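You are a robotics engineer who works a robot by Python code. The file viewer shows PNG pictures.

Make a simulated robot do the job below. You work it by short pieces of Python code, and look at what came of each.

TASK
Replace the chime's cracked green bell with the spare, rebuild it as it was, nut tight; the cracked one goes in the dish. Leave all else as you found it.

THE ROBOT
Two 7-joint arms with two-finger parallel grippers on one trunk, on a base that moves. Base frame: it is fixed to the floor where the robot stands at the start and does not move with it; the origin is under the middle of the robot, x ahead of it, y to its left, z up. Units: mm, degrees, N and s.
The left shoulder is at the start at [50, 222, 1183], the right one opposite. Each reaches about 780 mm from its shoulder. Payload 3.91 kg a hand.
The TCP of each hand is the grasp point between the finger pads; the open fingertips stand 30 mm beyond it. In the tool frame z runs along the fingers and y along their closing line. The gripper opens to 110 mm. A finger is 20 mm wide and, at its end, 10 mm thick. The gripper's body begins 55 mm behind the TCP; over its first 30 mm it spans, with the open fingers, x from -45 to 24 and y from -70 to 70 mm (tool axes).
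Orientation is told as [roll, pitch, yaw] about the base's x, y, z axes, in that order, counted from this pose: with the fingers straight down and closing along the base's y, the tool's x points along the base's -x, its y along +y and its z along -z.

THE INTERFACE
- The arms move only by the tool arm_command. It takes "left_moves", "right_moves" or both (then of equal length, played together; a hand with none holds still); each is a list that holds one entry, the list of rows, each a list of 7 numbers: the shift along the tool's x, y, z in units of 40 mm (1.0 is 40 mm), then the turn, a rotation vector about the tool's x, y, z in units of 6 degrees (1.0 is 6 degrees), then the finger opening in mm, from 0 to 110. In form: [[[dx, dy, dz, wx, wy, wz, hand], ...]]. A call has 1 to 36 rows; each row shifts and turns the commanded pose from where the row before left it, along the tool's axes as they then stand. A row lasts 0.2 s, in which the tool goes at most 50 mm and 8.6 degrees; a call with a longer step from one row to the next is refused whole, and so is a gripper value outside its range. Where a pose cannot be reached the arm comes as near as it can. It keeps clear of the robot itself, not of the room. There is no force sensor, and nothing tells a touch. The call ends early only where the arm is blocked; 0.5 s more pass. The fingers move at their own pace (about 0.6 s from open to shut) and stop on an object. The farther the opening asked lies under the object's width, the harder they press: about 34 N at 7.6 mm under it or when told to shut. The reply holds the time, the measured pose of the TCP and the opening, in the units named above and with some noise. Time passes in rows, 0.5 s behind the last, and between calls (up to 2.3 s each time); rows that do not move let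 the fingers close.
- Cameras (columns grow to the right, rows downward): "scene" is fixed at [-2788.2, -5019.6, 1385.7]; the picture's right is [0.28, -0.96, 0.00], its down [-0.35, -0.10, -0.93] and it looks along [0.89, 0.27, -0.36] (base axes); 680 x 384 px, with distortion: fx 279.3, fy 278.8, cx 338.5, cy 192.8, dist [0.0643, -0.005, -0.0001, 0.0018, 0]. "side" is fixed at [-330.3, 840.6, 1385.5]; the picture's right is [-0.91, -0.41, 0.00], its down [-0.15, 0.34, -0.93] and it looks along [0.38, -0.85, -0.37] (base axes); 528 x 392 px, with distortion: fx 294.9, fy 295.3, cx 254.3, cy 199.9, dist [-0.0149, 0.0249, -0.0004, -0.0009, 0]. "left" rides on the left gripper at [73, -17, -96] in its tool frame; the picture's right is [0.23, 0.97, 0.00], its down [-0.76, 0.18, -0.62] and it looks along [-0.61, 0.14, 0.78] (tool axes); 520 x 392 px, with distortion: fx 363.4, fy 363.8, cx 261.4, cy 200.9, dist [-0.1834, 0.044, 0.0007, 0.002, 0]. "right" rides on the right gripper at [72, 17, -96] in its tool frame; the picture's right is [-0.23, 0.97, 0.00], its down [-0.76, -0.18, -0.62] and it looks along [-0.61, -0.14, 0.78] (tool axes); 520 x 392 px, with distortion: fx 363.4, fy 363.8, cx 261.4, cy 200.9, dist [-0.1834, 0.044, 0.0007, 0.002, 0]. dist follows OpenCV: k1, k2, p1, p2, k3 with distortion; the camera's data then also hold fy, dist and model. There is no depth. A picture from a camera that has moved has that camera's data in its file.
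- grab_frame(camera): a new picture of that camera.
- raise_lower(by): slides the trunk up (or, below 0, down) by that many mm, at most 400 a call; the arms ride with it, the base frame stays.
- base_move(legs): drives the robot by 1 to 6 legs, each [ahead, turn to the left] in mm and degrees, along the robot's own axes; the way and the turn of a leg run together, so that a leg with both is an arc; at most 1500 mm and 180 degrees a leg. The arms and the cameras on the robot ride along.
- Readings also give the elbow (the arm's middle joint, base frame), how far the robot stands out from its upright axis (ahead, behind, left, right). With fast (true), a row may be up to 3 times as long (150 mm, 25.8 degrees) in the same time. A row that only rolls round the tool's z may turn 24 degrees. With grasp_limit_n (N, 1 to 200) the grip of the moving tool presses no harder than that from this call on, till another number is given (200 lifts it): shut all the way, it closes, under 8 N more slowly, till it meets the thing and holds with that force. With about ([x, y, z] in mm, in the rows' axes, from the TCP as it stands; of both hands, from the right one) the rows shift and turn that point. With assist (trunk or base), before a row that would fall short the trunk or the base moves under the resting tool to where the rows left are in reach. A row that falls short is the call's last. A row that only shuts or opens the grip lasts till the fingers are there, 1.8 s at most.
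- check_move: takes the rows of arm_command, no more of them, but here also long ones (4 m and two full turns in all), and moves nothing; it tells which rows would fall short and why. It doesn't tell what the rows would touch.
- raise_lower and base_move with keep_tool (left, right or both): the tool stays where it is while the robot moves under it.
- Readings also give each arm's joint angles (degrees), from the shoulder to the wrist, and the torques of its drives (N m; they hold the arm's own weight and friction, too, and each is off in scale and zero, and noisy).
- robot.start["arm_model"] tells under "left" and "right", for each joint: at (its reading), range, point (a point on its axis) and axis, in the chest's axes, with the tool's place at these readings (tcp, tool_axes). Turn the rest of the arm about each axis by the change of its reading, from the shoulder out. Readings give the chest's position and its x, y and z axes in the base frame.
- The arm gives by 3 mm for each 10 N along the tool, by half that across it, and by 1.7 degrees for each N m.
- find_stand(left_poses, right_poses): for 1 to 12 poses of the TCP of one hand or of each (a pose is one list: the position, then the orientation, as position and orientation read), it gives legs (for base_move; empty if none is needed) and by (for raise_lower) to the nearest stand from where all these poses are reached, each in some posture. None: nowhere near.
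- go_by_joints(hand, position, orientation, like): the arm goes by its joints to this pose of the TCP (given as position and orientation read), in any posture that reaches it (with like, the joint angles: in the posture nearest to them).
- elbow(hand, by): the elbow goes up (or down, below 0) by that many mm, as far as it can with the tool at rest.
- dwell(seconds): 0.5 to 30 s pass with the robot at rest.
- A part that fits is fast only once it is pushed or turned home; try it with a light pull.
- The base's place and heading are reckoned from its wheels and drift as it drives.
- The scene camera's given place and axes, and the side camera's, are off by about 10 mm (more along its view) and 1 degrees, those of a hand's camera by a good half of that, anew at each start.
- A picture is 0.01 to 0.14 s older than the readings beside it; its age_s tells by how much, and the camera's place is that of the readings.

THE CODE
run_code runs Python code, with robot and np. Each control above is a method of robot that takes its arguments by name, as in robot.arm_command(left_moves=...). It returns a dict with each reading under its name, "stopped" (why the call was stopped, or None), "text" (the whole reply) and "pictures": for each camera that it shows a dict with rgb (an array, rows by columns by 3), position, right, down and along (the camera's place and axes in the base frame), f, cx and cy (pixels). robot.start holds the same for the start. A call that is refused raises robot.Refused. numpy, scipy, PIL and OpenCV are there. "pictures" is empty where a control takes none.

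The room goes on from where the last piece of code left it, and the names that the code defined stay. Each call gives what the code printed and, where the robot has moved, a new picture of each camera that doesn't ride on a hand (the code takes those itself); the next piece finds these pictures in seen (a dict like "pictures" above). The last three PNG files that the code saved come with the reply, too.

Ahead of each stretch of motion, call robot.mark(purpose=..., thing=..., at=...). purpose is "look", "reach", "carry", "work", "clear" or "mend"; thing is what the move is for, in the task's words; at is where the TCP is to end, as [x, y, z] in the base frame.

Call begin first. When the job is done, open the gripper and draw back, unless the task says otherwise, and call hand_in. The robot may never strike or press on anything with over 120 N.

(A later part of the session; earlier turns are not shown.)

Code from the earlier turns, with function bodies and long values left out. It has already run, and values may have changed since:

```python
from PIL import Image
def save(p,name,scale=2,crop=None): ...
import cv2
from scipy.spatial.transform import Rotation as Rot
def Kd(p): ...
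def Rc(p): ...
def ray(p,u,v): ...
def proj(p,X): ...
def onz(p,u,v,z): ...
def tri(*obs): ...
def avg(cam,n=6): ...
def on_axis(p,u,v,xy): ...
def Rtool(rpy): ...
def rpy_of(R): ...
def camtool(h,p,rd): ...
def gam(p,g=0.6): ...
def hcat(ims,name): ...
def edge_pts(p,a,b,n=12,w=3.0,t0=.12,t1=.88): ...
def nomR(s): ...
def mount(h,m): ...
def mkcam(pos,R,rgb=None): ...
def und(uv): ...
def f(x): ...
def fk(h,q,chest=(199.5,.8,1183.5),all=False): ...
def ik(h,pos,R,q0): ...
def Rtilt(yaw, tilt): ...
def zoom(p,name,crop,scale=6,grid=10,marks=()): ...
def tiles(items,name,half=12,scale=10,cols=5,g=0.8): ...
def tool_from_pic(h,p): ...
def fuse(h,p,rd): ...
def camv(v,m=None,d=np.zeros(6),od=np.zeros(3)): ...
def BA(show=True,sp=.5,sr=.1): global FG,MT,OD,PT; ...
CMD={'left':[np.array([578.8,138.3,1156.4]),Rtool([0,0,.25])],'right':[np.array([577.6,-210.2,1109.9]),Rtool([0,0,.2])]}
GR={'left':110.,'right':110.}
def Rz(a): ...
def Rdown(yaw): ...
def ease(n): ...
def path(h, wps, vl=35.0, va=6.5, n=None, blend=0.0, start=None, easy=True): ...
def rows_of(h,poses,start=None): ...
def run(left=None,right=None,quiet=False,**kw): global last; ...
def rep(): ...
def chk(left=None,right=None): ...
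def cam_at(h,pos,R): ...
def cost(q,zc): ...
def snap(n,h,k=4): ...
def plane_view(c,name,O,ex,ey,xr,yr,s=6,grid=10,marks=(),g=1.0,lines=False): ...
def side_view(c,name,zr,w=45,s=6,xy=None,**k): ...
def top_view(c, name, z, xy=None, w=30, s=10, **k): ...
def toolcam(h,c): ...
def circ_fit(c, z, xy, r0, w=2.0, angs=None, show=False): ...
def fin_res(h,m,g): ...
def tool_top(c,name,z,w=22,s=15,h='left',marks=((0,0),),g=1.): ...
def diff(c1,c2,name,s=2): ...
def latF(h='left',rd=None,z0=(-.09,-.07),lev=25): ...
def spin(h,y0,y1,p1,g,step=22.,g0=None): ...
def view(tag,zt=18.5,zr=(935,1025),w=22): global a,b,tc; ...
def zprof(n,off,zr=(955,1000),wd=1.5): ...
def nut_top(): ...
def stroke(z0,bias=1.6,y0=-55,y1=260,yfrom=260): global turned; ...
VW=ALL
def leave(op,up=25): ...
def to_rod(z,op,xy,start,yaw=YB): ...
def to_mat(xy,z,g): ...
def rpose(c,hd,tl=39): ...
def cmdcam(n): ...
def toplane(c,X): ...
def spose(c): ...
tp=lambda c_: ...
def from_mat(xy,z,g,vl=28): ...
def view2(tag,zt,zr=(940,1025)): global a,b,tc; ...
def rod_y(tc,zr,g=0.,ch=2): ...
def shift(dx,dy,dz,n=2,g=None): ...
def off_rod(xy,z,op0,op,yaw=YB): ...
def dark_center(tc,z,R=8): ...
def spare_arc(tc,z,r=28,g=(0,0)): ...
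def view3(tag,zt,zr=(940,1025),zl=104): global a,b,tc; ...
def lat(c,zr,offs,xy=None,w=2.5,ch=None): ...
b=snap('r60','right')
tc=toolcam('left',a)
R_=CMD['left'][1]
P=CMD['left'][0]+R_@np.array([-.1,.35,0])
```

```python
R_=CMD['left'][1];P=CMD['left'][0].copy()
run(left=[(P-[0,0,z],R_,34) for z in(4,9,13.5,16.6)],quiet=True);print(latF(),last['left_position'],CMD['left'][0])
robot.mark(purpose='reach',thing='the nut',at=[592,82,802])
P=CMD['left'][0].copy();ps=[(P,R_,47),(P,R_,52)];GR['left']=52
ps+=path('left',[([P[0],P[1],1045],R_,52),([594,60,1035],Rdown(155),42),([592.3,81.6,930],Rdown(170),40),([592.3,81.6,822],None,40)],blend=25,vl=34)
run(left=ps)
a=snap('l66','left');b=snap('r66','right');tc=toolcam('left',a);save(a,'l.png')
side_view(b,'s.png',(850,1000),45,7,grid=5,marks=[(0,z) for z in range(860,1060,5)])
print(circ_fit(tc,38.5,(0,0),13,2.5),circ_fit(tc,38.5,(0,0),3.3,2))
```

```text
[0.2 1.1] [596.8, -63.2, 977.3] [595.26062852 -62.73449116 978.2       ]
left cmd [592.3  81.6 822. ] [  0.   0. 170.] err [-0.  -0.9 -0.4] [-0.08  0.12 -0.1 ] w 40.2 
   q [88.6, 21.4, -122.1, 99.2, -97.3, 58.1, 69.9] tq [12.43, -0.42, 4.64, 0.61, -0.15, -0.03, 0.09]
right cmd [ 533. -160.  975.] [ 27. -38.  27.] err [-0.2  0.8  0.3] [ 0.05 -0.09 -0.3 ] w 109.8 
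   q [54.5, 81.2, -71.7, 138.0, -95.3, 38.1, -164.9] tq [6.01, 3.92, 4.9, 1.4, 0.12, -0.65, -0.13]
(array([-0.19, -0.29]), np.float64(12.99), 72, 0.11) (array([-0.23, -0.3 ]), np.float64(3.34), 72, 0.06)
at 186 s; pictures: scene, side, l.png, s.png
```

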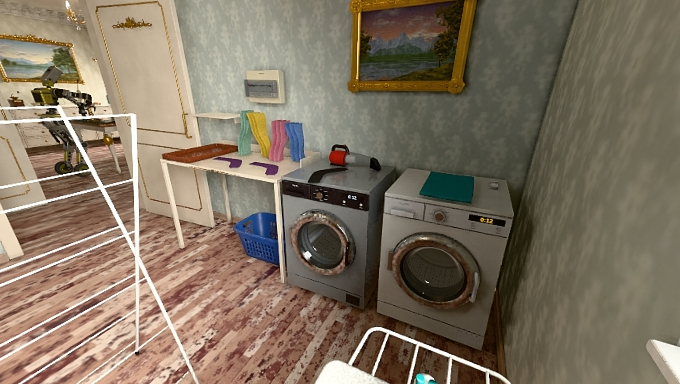

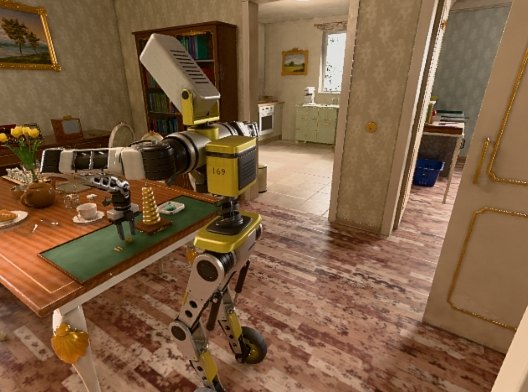

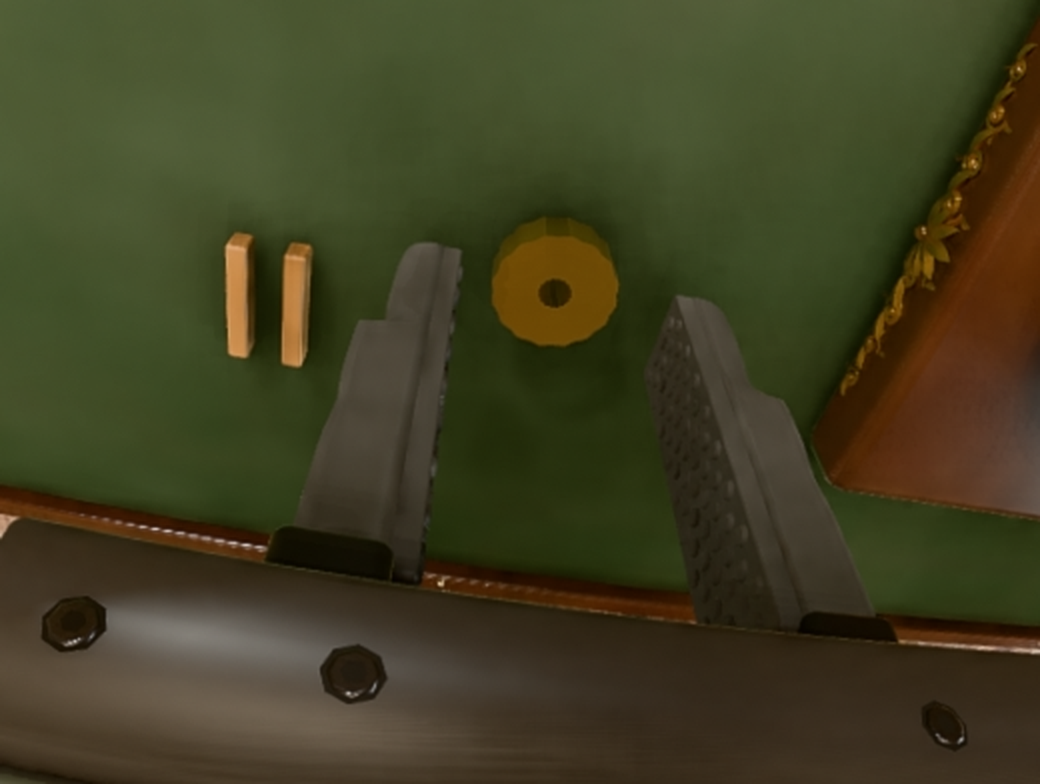

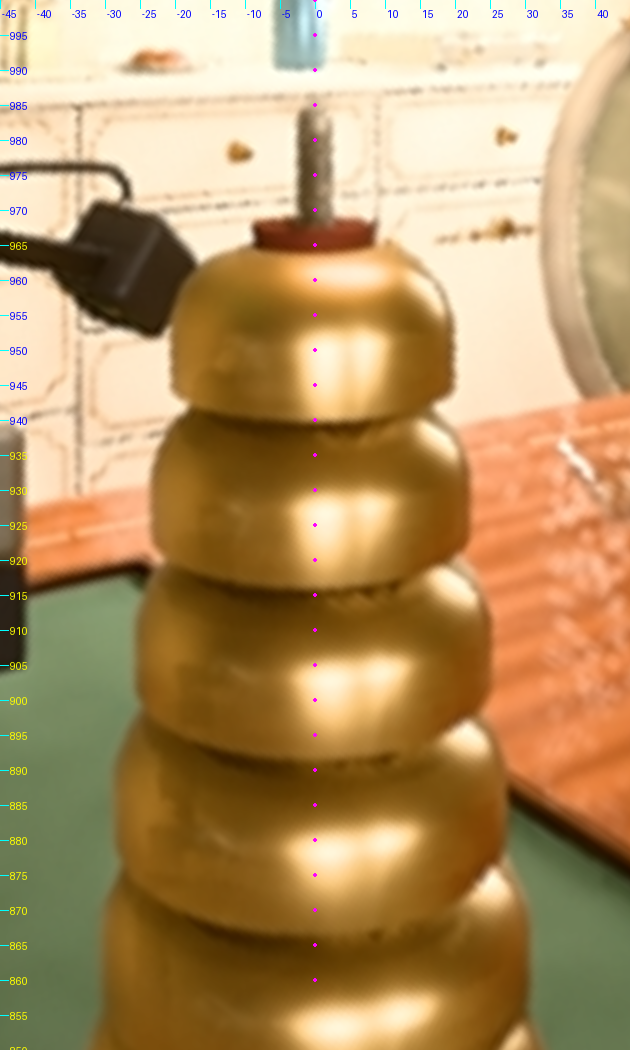

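```python
R_=Rdown(170);P=CMD['left'][0]+R_@np.array([-.2,0,20])
run(left=path('left',[(P,None,34)],n=3),quiet=True)
a=snap('l67','left');tc=toolcam('left',a);m=circ_fit(tc,18.5,(0,0),13,2.5);m=circ_fit(tc,18.5,m[0],3.3,1);print(m)
if np.abs(m[0]).max()<3:
    P=P+R_@np.array([(m[0][0]-.2)*.7,(m[0][1]+.3)*.7,0])
    run(left=[(P,R_,29),(P,R_,25),(P,R_,16),(P,R_,16)],quiet=True);print(last['left_width'],latF())
    a=snap('l68','left');tc=toolcam('left',a);print(circ_fit(tc,18.5,(0,0),3.3,1.5))
    robot.mark(purpose='carry',thing='the nut',at=[596,-64,1008])
    p=CMD['left'][0]
    ps=path('left',[([p[0],p[1],900],Rdown(175),16),([594,55,1042],Rdown(205),16),([596,-64.2,1042],Rdown(256),16),([596,-64.2,1030],Rdown(260),16)],blend=25,vl=32)
    ps+=path('left',[([596,-64.2,1024],None,16)],n=2,start=ps[-1][:2])
    run(left=ps)
    view2('69',18.5,(955,1015))
    print(lat(b,(972,981),(-2.5,2.5),w=1.5),lat(b,(991.5,993.5),(-7.5,7.5),w=2.5),rod_y(tc,(53,56)))
```

```text
(array([0.06, 0.24]), np.float64(3.29), 72, 0.04)
23.3 [-0.1  0.2]
(array([ 0.74, -0.19]), np.float64(3.28), 72, 0.02)
left cmd [ 596.   -64.2 1024. ] [   0.    0. -100.] err [-1.   0.1 -1. ] [-0.1   0.02 -0.1 ] w 23.2 
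   q [113.5, -0.2, -110.8, 87.4, -64.2, 71.9, 158.8] tq [12.21, 1.68, 5.0, -2.28, -0.09, -0.05, 0.01]
right cmd [ 533. -160.  975.] [ 27. -38.  27.] err [-0.2  0.8  0.2] [ 0.05 -0.09 -0.3 ] w 109.8 
   q [54.7, 81.3, -71.6, 138.1, -95.0, 38.3, -164.8] tq [6.06, 3.86, 5.12, 1.36, 0.14, -0.66, -0.12]
(array([-2.56,  2.34]), -0.11) (array([-8.88,  6.7 ]), -1.09) (array([-2.26,  3.88]), 0.81)
at 193 s; pictures: scene, side, s.png
```

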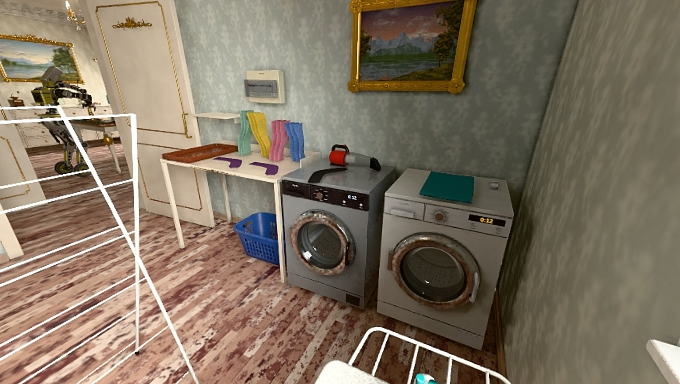

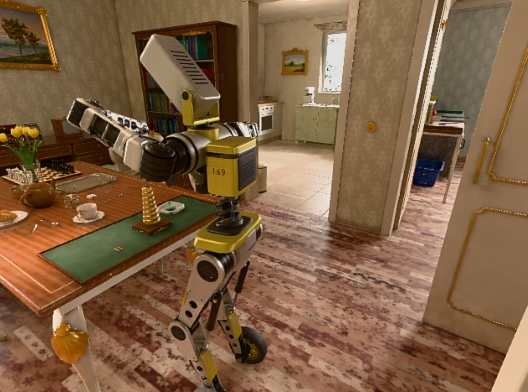

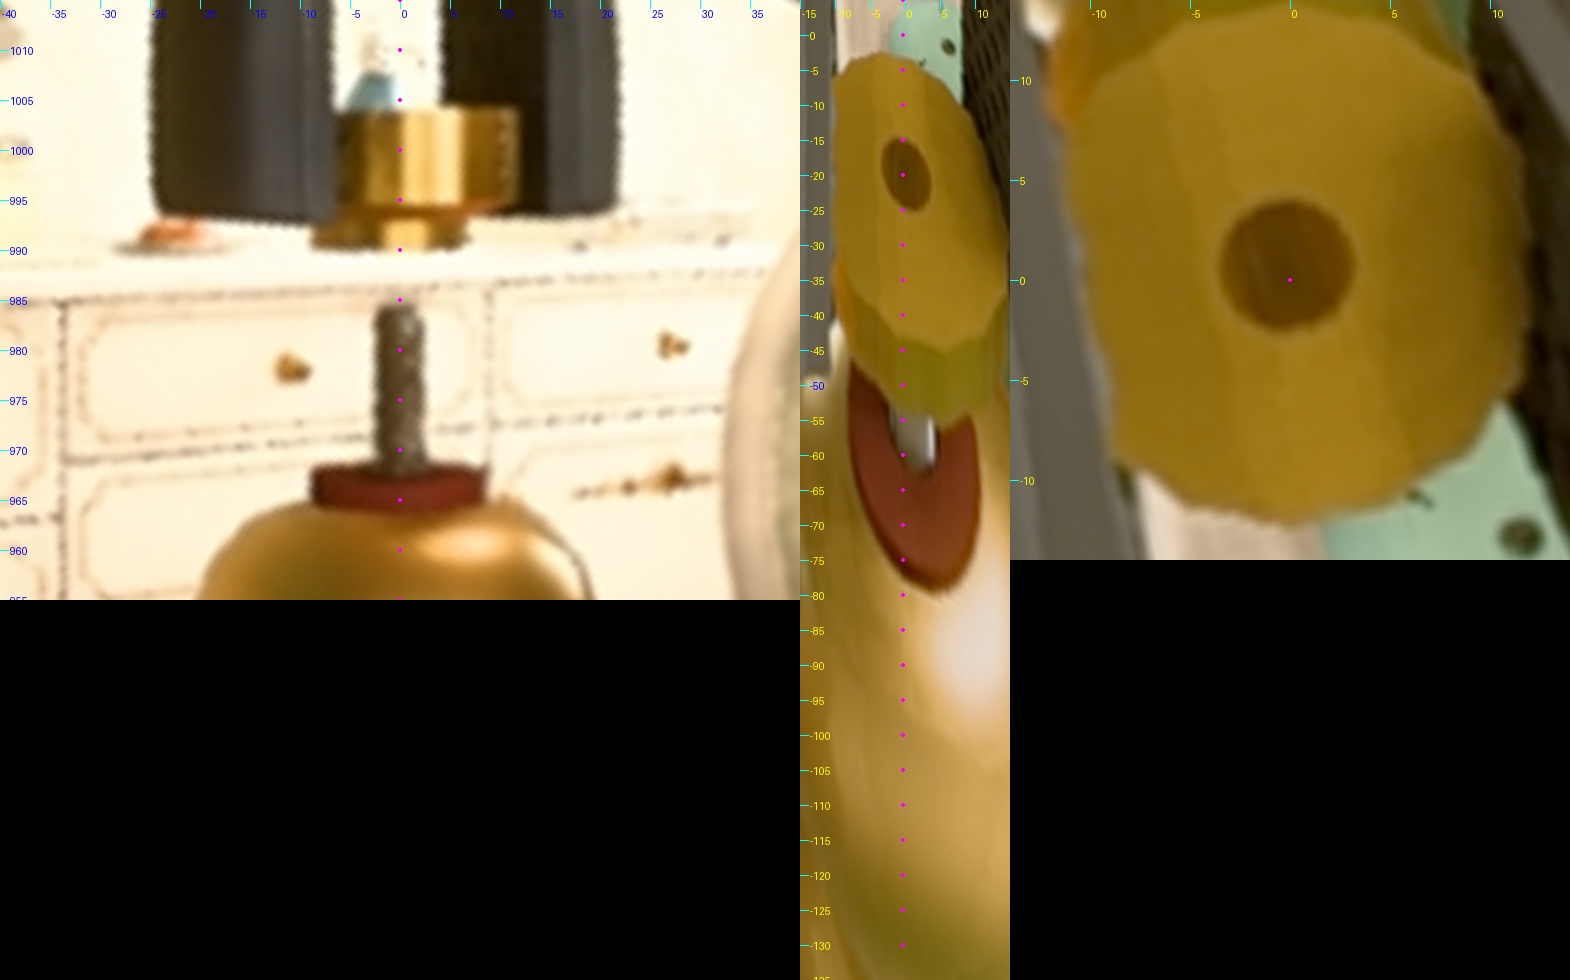

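```python
print(circ_fit(tc,55,(0,0),8.7,2,angs=np.r_[-110:75:5]))
run(left=path('left',[(CMD['left'][0]+[.7,-.4,-3.2],None,16)],n=2),quiet=True)
view2('70',18.5,(955,1015))
print(lat(b,(972,981),(-2.5,2.5),w=1.5),lat(b,(988,990),(-7.5,7.5),w=2.5),rod_y(tc,(52,54)),circ_fit(tc,51.8,(0,0),8.7,2,angs=np.r_[-110:75:5]))
```

```text
(array([1.59, 0.29]), np.float64(8.75), 37, 0.04)
(array([-2.56,  2.32]), -0.12) (array([-7.46,  7.98]), 0.26) (array([-3.68,  2.4 ]), -0.64) (array([ 2.34, -1.25]), np.float64(8.72), 37, 0.04)
at 193 s; pictures: scene, side, s.png
```

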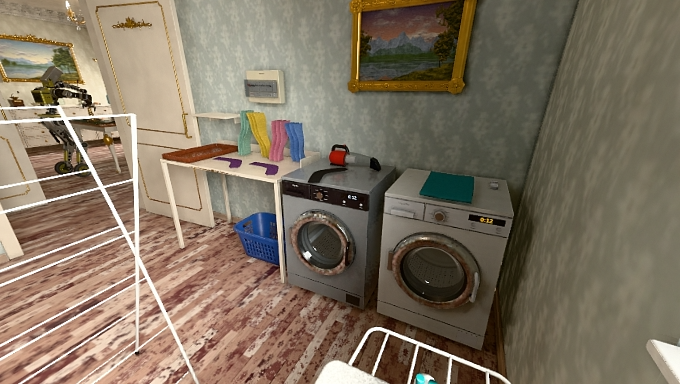

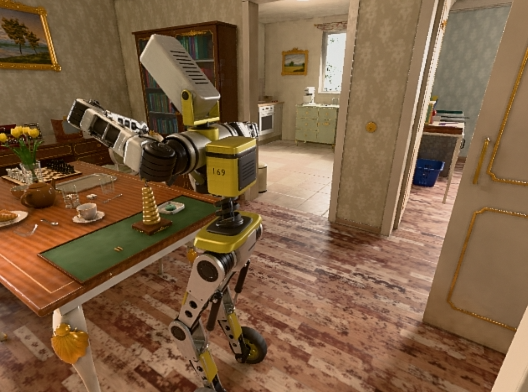

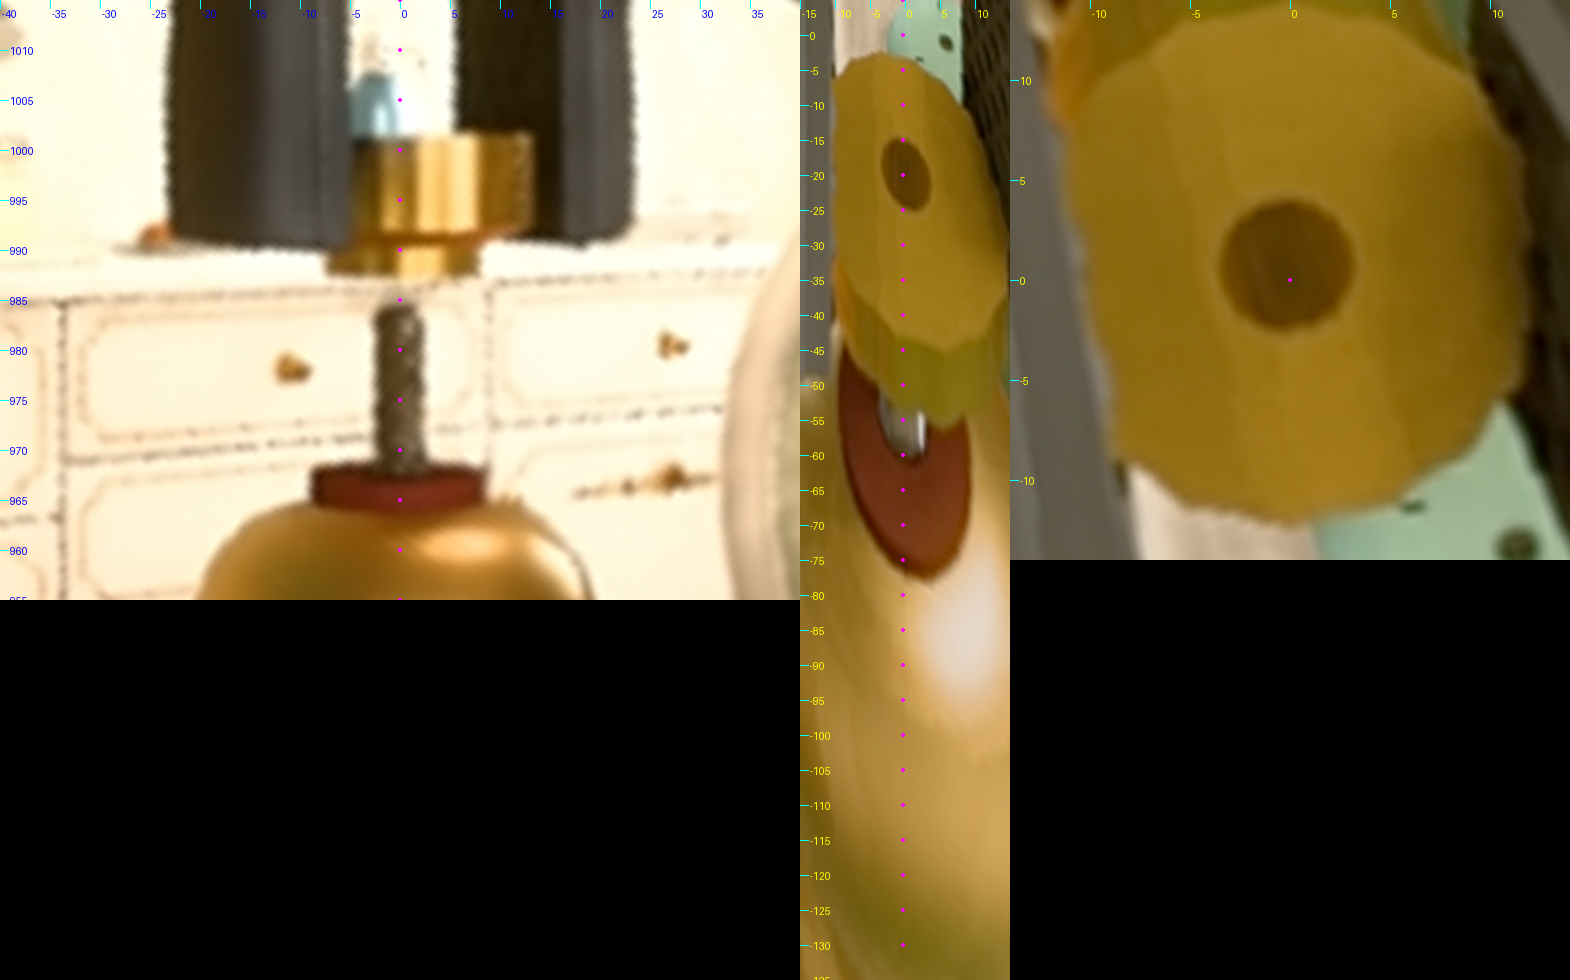

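```python
P=CMD['left'][0]+[-.35,.1,0];R_=CMD['left'][1]
run(left=[(P-[0,0,z],R_,16) for z in(1.5,4,7,10.5,13,14.8)]);print(latF())
def view4(tag,zt=18.5):
    global a,b,tc
    a=snap('l'+tag,'left');b=snap('r'+tag,'right');tc=toolcam('left',a)
    hcat([side_view(b,None,(950,1015),30,13,grid=5,marks=[(0,z) for z in range(860,1060,5)]),tool_top(a,None,zt,w=20,s=15,g=.7)],'s.png')
view4('71')
```

```text
left cmd [ 596.3  -64.5 1006. ] [   0.    0. -100.] err [ 0.1 -0.3  1.4] [-0.18  0.13 -0.1 ] w 23.2 
   q [111.9, -0.8, -112.1, 87.2, -65.5, 70.4, 159.0] tq [11.4, 1.7, 4.43, -1.67, -0.16, -0.31, 0.07]
right cmd [ 533. -160.  975.] [ 27. -38.  27.] err [-0.3  0.9  0.4] [ 0.05 -0.09 -0.3 ] w 109.8 
   q [54.7, 81.3, -71.6, 138.1, -95.0, 38.3, -164.8] tq [5.81, 3.86, 4.97, 1.09, 0.13, -0.67, -0.13]
[ 0.5 -1. ]
at 195 s; pictures: scene, side, s.png
```

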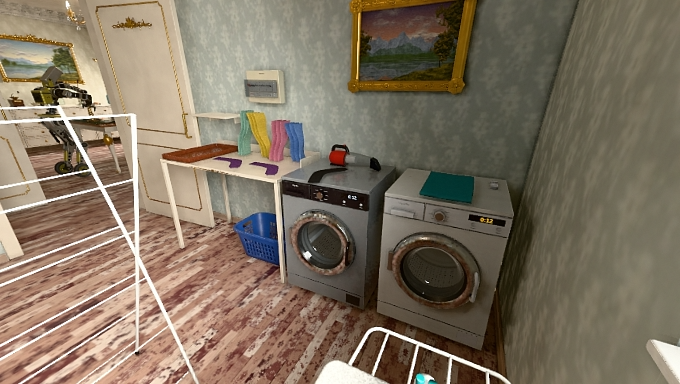

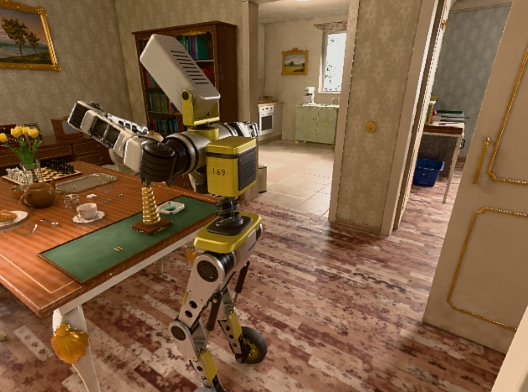

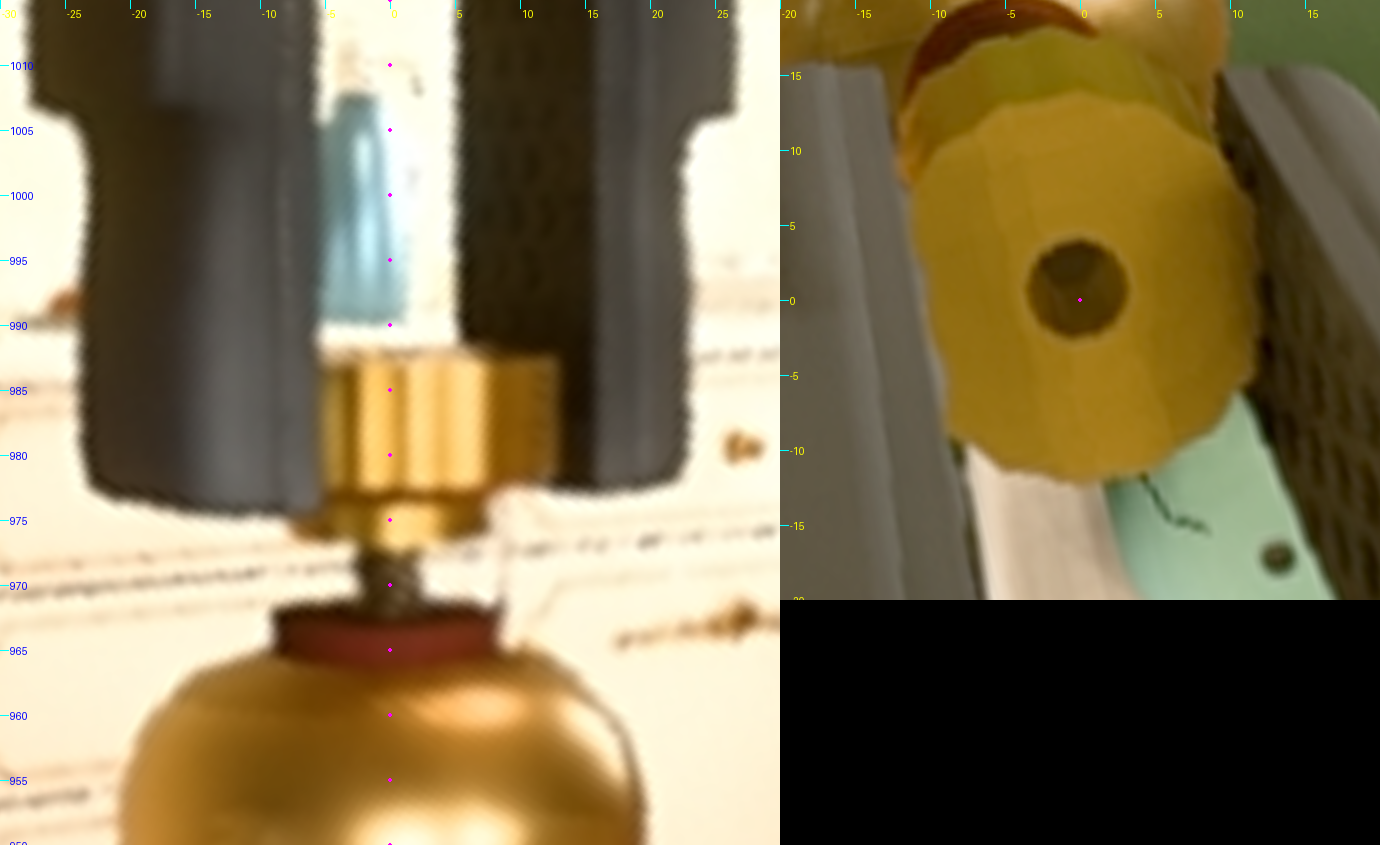

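```python
robot.mark(purpose='work',thing='the nut',at=[596,-64,1002])
def spinc(C,off,y0,y1,z0,z1,g,step=22.):
    n=int(np.ceil(abs(y1-y0)/step))+1;w=np.ones(n);w[0]=w[-1]=.5;s=np.cumsum(w)/w.sum()
    return [(np.r_[C,z0+(z1-z0)*t]-Rdown(y0+(y1-y0)*t)@np.r_[off,0],Rdown(y0+(y1-y0)*t),g) for t in s]
off=np.array([.6,.1]);C=(CMD['left'][0]+CMD['left'][1]@np.r_[off,0])[:2];print(C)
C=np.array([596.3,-64.0])
run(left=spinc(C,off,260,-55,1005.8,1004.5,16));print(latF());view4('72');tin=315
```

```text
[596.55266968 -63.92648017]
left cmd [ 596.6  -64.5 1004.5] [  0.   0. -55.] err [-0.9 -0.8  2.5] [-0.14  0.03 -0.5 ] w 23.2 
   q [94.8, 3.0, -93.3, 87.2, -85.1, 87.0, -151.6] tq [10.45, -0.3, 4.64, -0.5, -0.07, -0.08, -0.01]
right cmd [ 533. -160.  975.] [ 27. -38.  27.] err [-0.4  0.9  0.4] [ 0.05 -0.09 -0.3 ] w 109.8 
   q [54.3, 81.2, -71.9, 137.9, -95.6, 37.9, -164.9] tq [6.19, 3.77, 5.17, 1.35, 0.13, -0.66, -0.12]
[-0.1 -0.1]
at 199 s; pictures: scene, side, s.png
```

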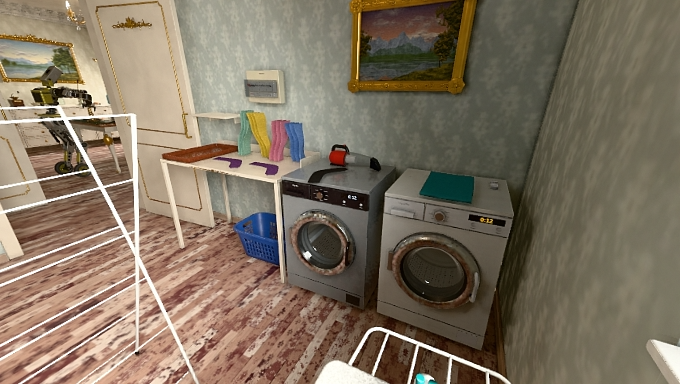

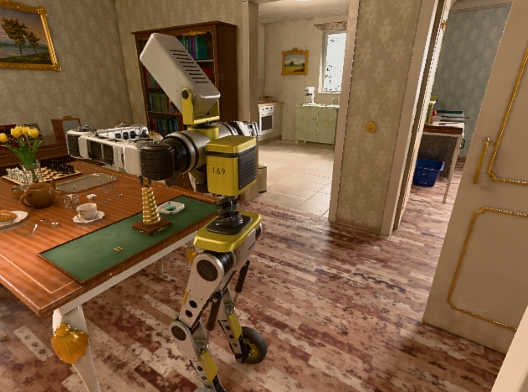

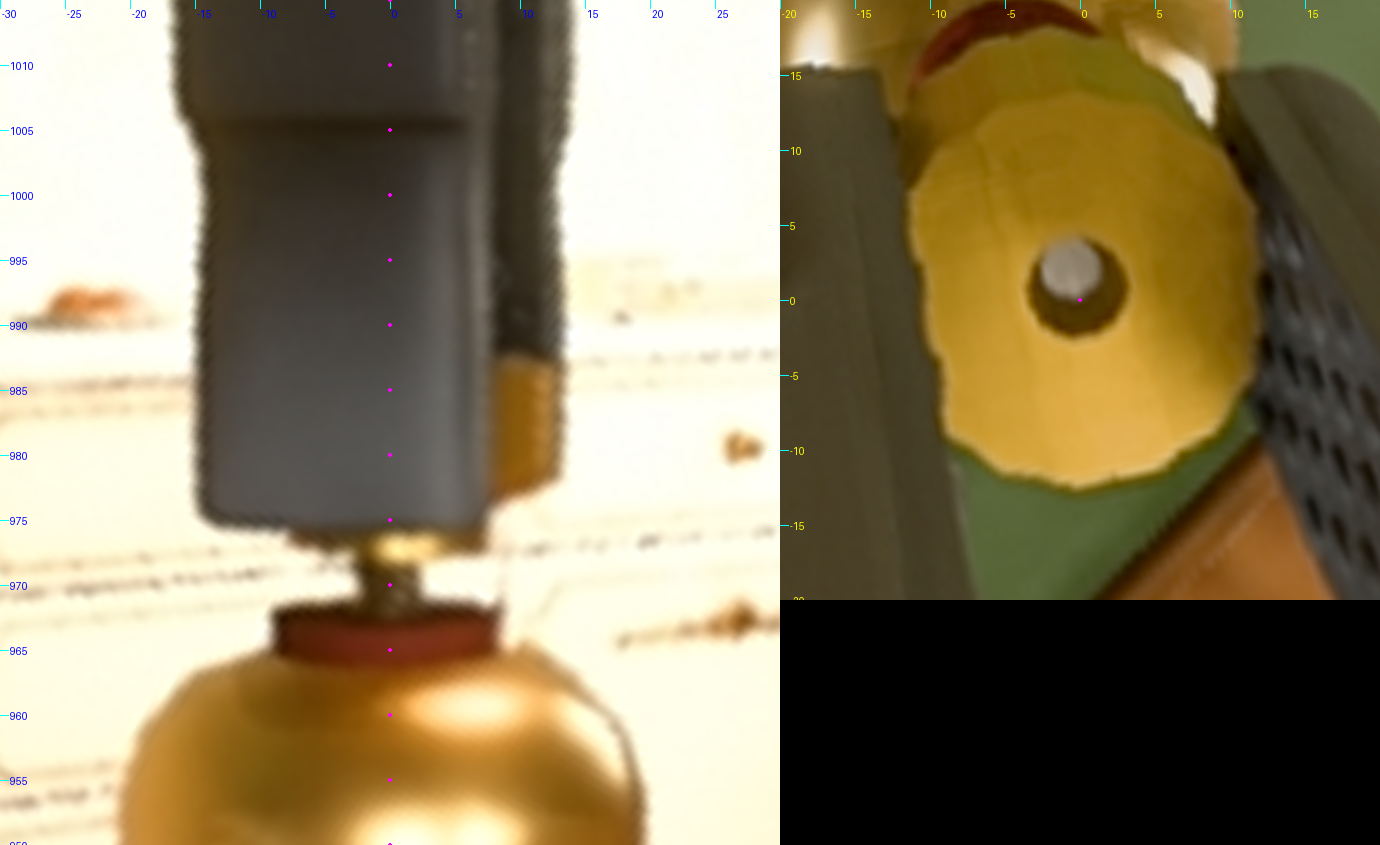

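```python
def back(z,y0=-55,y1=260):
    P=np.r_[C,z]
    ps=[(P,Rdown(y0),36)]+spinc(C,[0,0],y0,y1,z,z,36)+[(P,Rdown(y1),16)]
    run(left=ps,quiet=True);print('regrip F',latF(),last['left_width'])
def tighten(y0,y1,z0,z1,step=22.):
    global tin
    run(left=spinc(C,[0,0],y0,y1,z0,z1,16,step),quiet=True);tin+=y0-y1
    e=np.degrees(Rot.from_matrix(Rtool(last['left_orientation'])@CMD['left'][1].T).as_rotvec())
    print('in',tin,'err',(np.array(last['left_position'])-CMD['left'][0]).round(1),e.round(2),'F',latF(),last['left_width'],last['left_joint torques'])
C=np.array([596.2,-64.1])
back(1005.6);tighten(260,-55,1005.6,1004.2);view4('73');i0=Image.open('s.png').copy()
back(1004.5);tighten(260,-55,1004.5,1003.2);view4('74');i0.save('s0.png')
```

```text
regrip F [-0.3  0.1] 23.3
in 630 err [ 0.3 -1.3 -0.6] [ 0.   0.  -0.3] F [-2.7  0.1] 23.2 [11.66, -0.98, 5.97, 0.02, 0.48, 0.01, -0.05]
regrip F [-0.9  0.5] 23.3
in 945 err [ 0.5 -1.6  0. ] [ 0.   0.  -0.2] F [-1.8  0.1] 23.2 [10.98, -0.86, 5.14, 0.05, 0.29, -0.01, -0.03]
at 215 s; pictures: scene, side, s.png, s0.png
```

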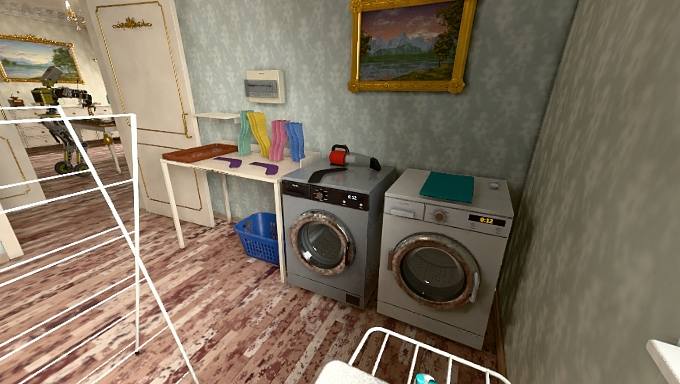

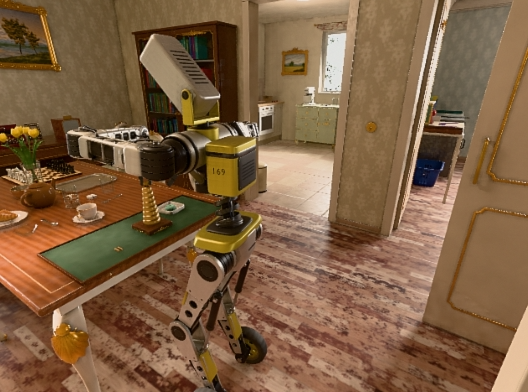

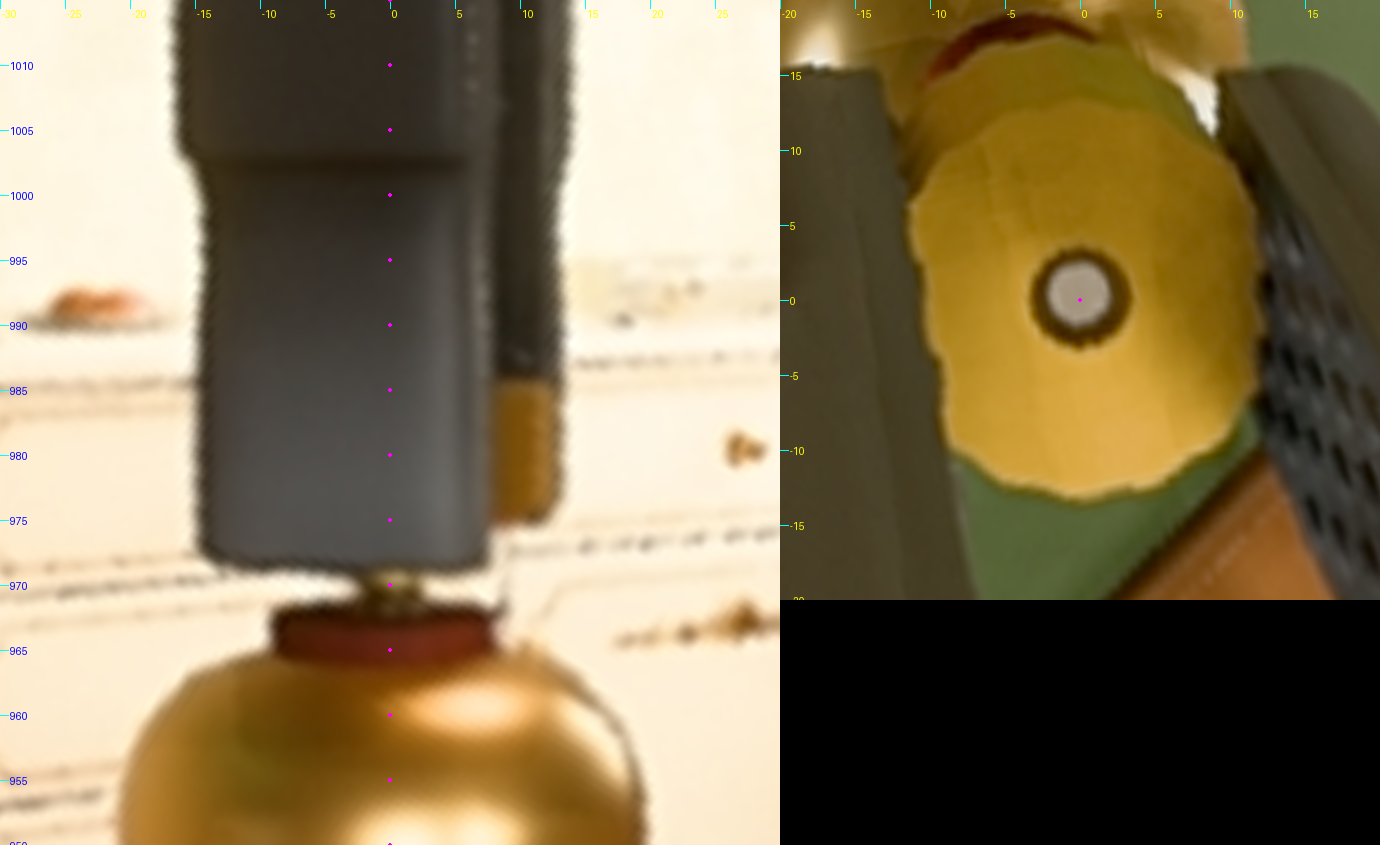

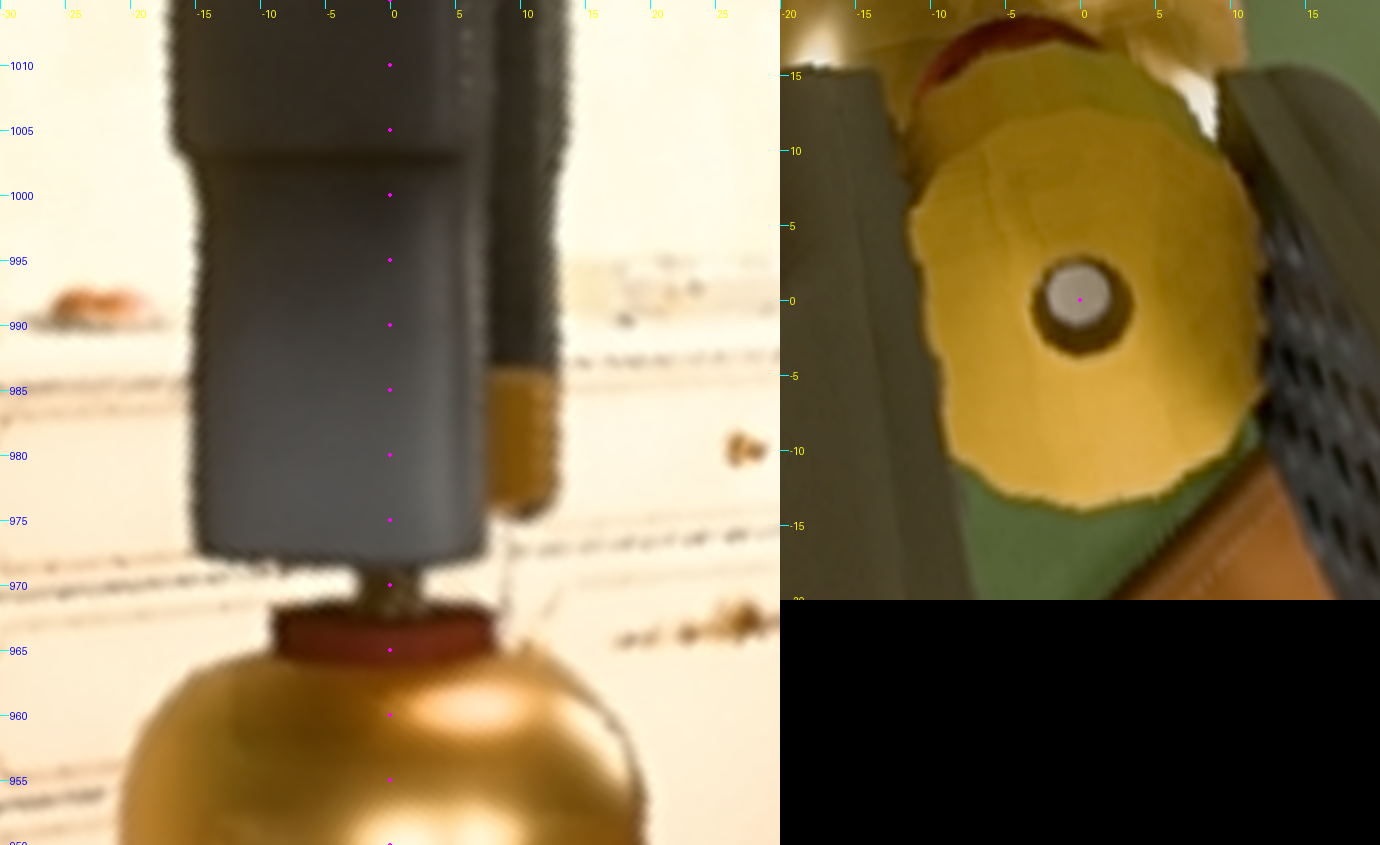

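```python
def tipoff(n,zt=18.5):
    tc=toolcam('left',VW[n]['c']);h=circ_fit(tc,zt,(.3,0),13,2,angs=np.r_[140:215:3,-40:30:3]);h=circ_fit(tc,zt,h[0],3.3,.6);
    best=None
    for dx in(-.5,0,.5,1,1.5):
        try:t=circ_fit(tc,zt,h[0]+[dx,-dx/3],2.05,.45)
        except Exception: continue
        if t[2]>40 and abs(t[1]-2.05)<.25 and (best is None or t[3]<best[3]):best=t
    return h[:2],best,None if best is None else (best[0]-h[0]).round(2)
for n,ang in(('l4',0),('l5',30),('l6',150),('l7',322),('l8',637),('l10',952),('l72',-315),('l73',-630),('l74',-945)):
    try:print(n,ang,tipoff(n))
    except Exception as e:print(n,'x')
```

```text
l4 0 ((array([0.58, 0.7 ]), np.float64(3.33)), (array([0.12, 0.87]), np.float64(1.94), 69, 0.06), array([-0.46,  0.17]))
l5 30 ((array([ 0.5 , -0.07]), np.float64(3.29)), (array([ 0.12, -0.01]), np.float64(2.05), 72, 0.03), array([-0.38,  0.06]))
l6 150 ((array([ 0.55, -0.07]), np.float64(3.31)), (array([ 0.35, -0.05]), np.float64(1.99), 60, 0.03), array([-0.2 ,  0.02]))
l7 322 ((array([ 0.57, -0.08]), np.float64(3.33)), (array([ 0.59, -0.1 ]), np.float64(1.98), 72, 0.02), array([ 0.02, -0.02]))
l8 637 ((array([ 1.46, -0.35]), np.float64(3.29)), (array([ 1.99, -0.44]), np.float64(1.93), 58, 0.04), array([ 0.53, -0.09]))
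l10 952 ((array([ 0.38, -0.26]), np.float64(3.3)), (array([ 1.44, -0.58]), np.float64(1.82), 41, 0.04), array([ 1.06, -0.32]))
l72 -315 ((array([ 0.79, -0.2 ]), np.float64(3.31)), (array([ 2.11, -0.64]), np.float64(1.89), 48, 0.05), array([ 1.32, -0.44]))
l73 -630 ((array([-0.38,  0.09]), np.float64(3.39)), (array([ 0.31, -0.12]), np.float64(2.0), 50, 0.05), array([ 0.69, -0.21]))
l74 -945 ((array([0.15, 0.  ]), np.float64(3.36)), (array([ 0.47, -0.1 ]), np.float64(1.99), 72, 0.03), array([ 0.32, -0.1 ]))
at 215 s; pictures: none, as the robot has not moved
```

```python
back(1003.6);tighten(260,-55,1003.6,1002.6);view4('75');print(tipoff('l75'))
back(1002.9);view4('76');bref=b;print(tipoff('l76'))
tighten(260,135,1002.9,1002.5);view4('77');print(tipoff('l77'))
diff(b,bref,'d.png')
```

```text
regrip F [-1.6  0.1] 23.2
in 1260 err [-0.7  0.4 -1. ] [ 0.14 -0.02 -0.3 ] F [-0.1  0.2] 23.2 [12.2, 0.12, 6.05, -0.7, -0.08, -0.02, 0.02]
((array([-1.09,  0.16]), np.float64(3.36)), (array([-1.24,  0.25]), np.float64(2.02), 72, 0.03), array([-0.15,  0.09]))
regrip F [-1.   0.6] 23.4
((array([0.1 , 0.09]), np.float64(3.36)), (array([-0.1 ,  0.16]), np.float64(1.97), 67, 0.04), array([-0.2 ,  0.07]))
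in 1385 err [-0.2  0.2 -0.8] [-0.07 -0.07 -0.3 ] F [-0.9 -2. ] 23.1 [12.41, -0.63, 6.53, -1.13, 0.15, -0.48, -0.06]
((array([0.1 , 0.07]), np.float64(3.36)), (array([-0.25,  0.21]), np.float64(2.01), 53, 0.05), array([-0.35,  0.14]))
at 230 s; pictures: scene, side, s.png, d.png
```

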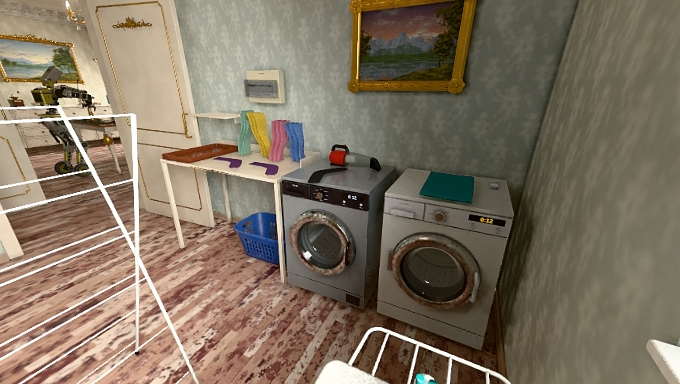

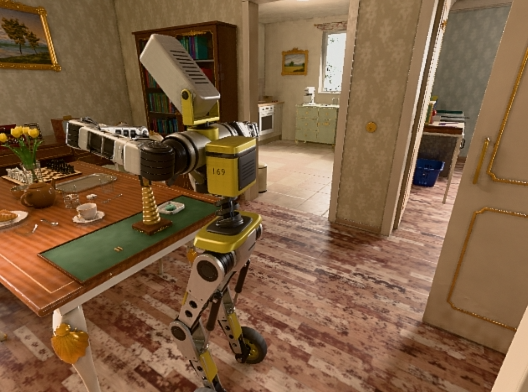

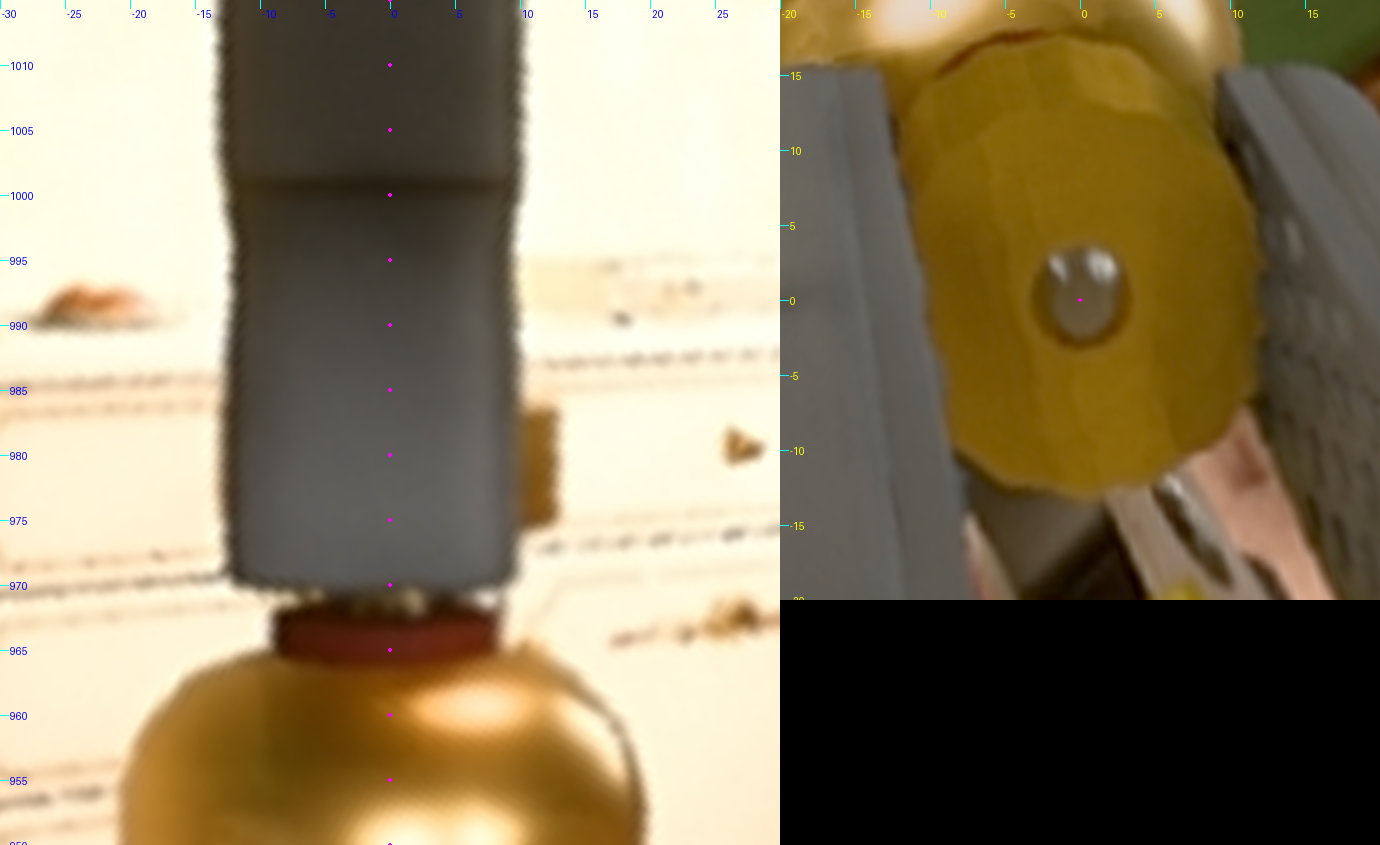

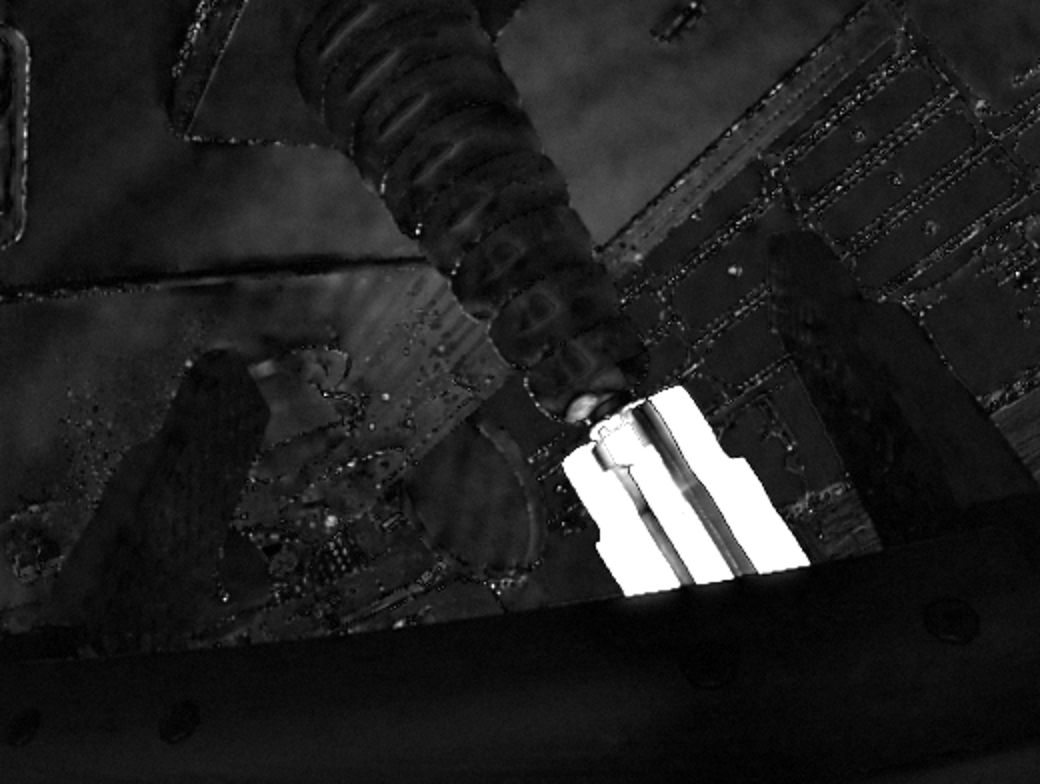

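```python
def basepos(c):
    # sub-pixel shift of the foot's corner in the right picture against the reference
    g=lambda p:cv2.cvtColor(p['rgb'],cv2.COLOR_RGB2GRAY).astype(np.float32)
    out=[]
    for (x0,y0,x1,y1) in((75,30,125,80),(320,0,360,30)):
        W=np.eye(2,3,dtype=np.float32)
        try:_,W=cv2.findTransformECC(g(bref)[y0:y1,x0:x1],g(c)[y0:y1,x0:x1],W,cv2.MOTION_TRANSLATION,(3,100,1e-5),None,1);out.append(W[:,2].round(2).tolist())
        except Exception: out.append(None)
    return out
yaw=135
for st in(40,18,15):
    tighten(yaw,yaw-st,CMD['left'][0][2],CMD['left'][0][2]-st*1.1/360,step=10);yaw-=st
    b=snap('rt%d'%tin,'right');a=snap('lt%d'%tin,'left');s=basepos(b);print('  foot',s,tipoff('lt%d'%tin)[2],last['left_joint angles'][6])
    if abs(last['left_joint torques'][6])>.2 or s[0] is None or np.hypot(*s[0])>1:break
view4('78');diff(b,bref,'d.png')
```

```text
in 1425 err [ 0.2  0.3 -0.8] [0.2  0.02 0.  ] F [-0.5 -1.4] 23.1 [12.31, -0.65, 6.69, -0.43, 0.06, -0.36, -0.05]
  foot [[-0.25999999046325684, 0.07000000029802322], [-0.07999999821186066, 0.019999999552965164]] [-0.41  0.12] -1.9
in 1443 err [ 0.2  0.1 -0.7] [ 0.2  -0.04  0.5 ] F [-2.  -0.5] 23.2 [11.7, 0.03, 5.89, 0.01, 0.35, -0.13, -0.28]
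  foot [[0.17000000178813934, 0.07000000029802322], [0.17000000178813934, -0.009999999776482582]] [-0.48  0.14] -19.1
at 232 s; pictures: scene, side, s.png, d.png
```

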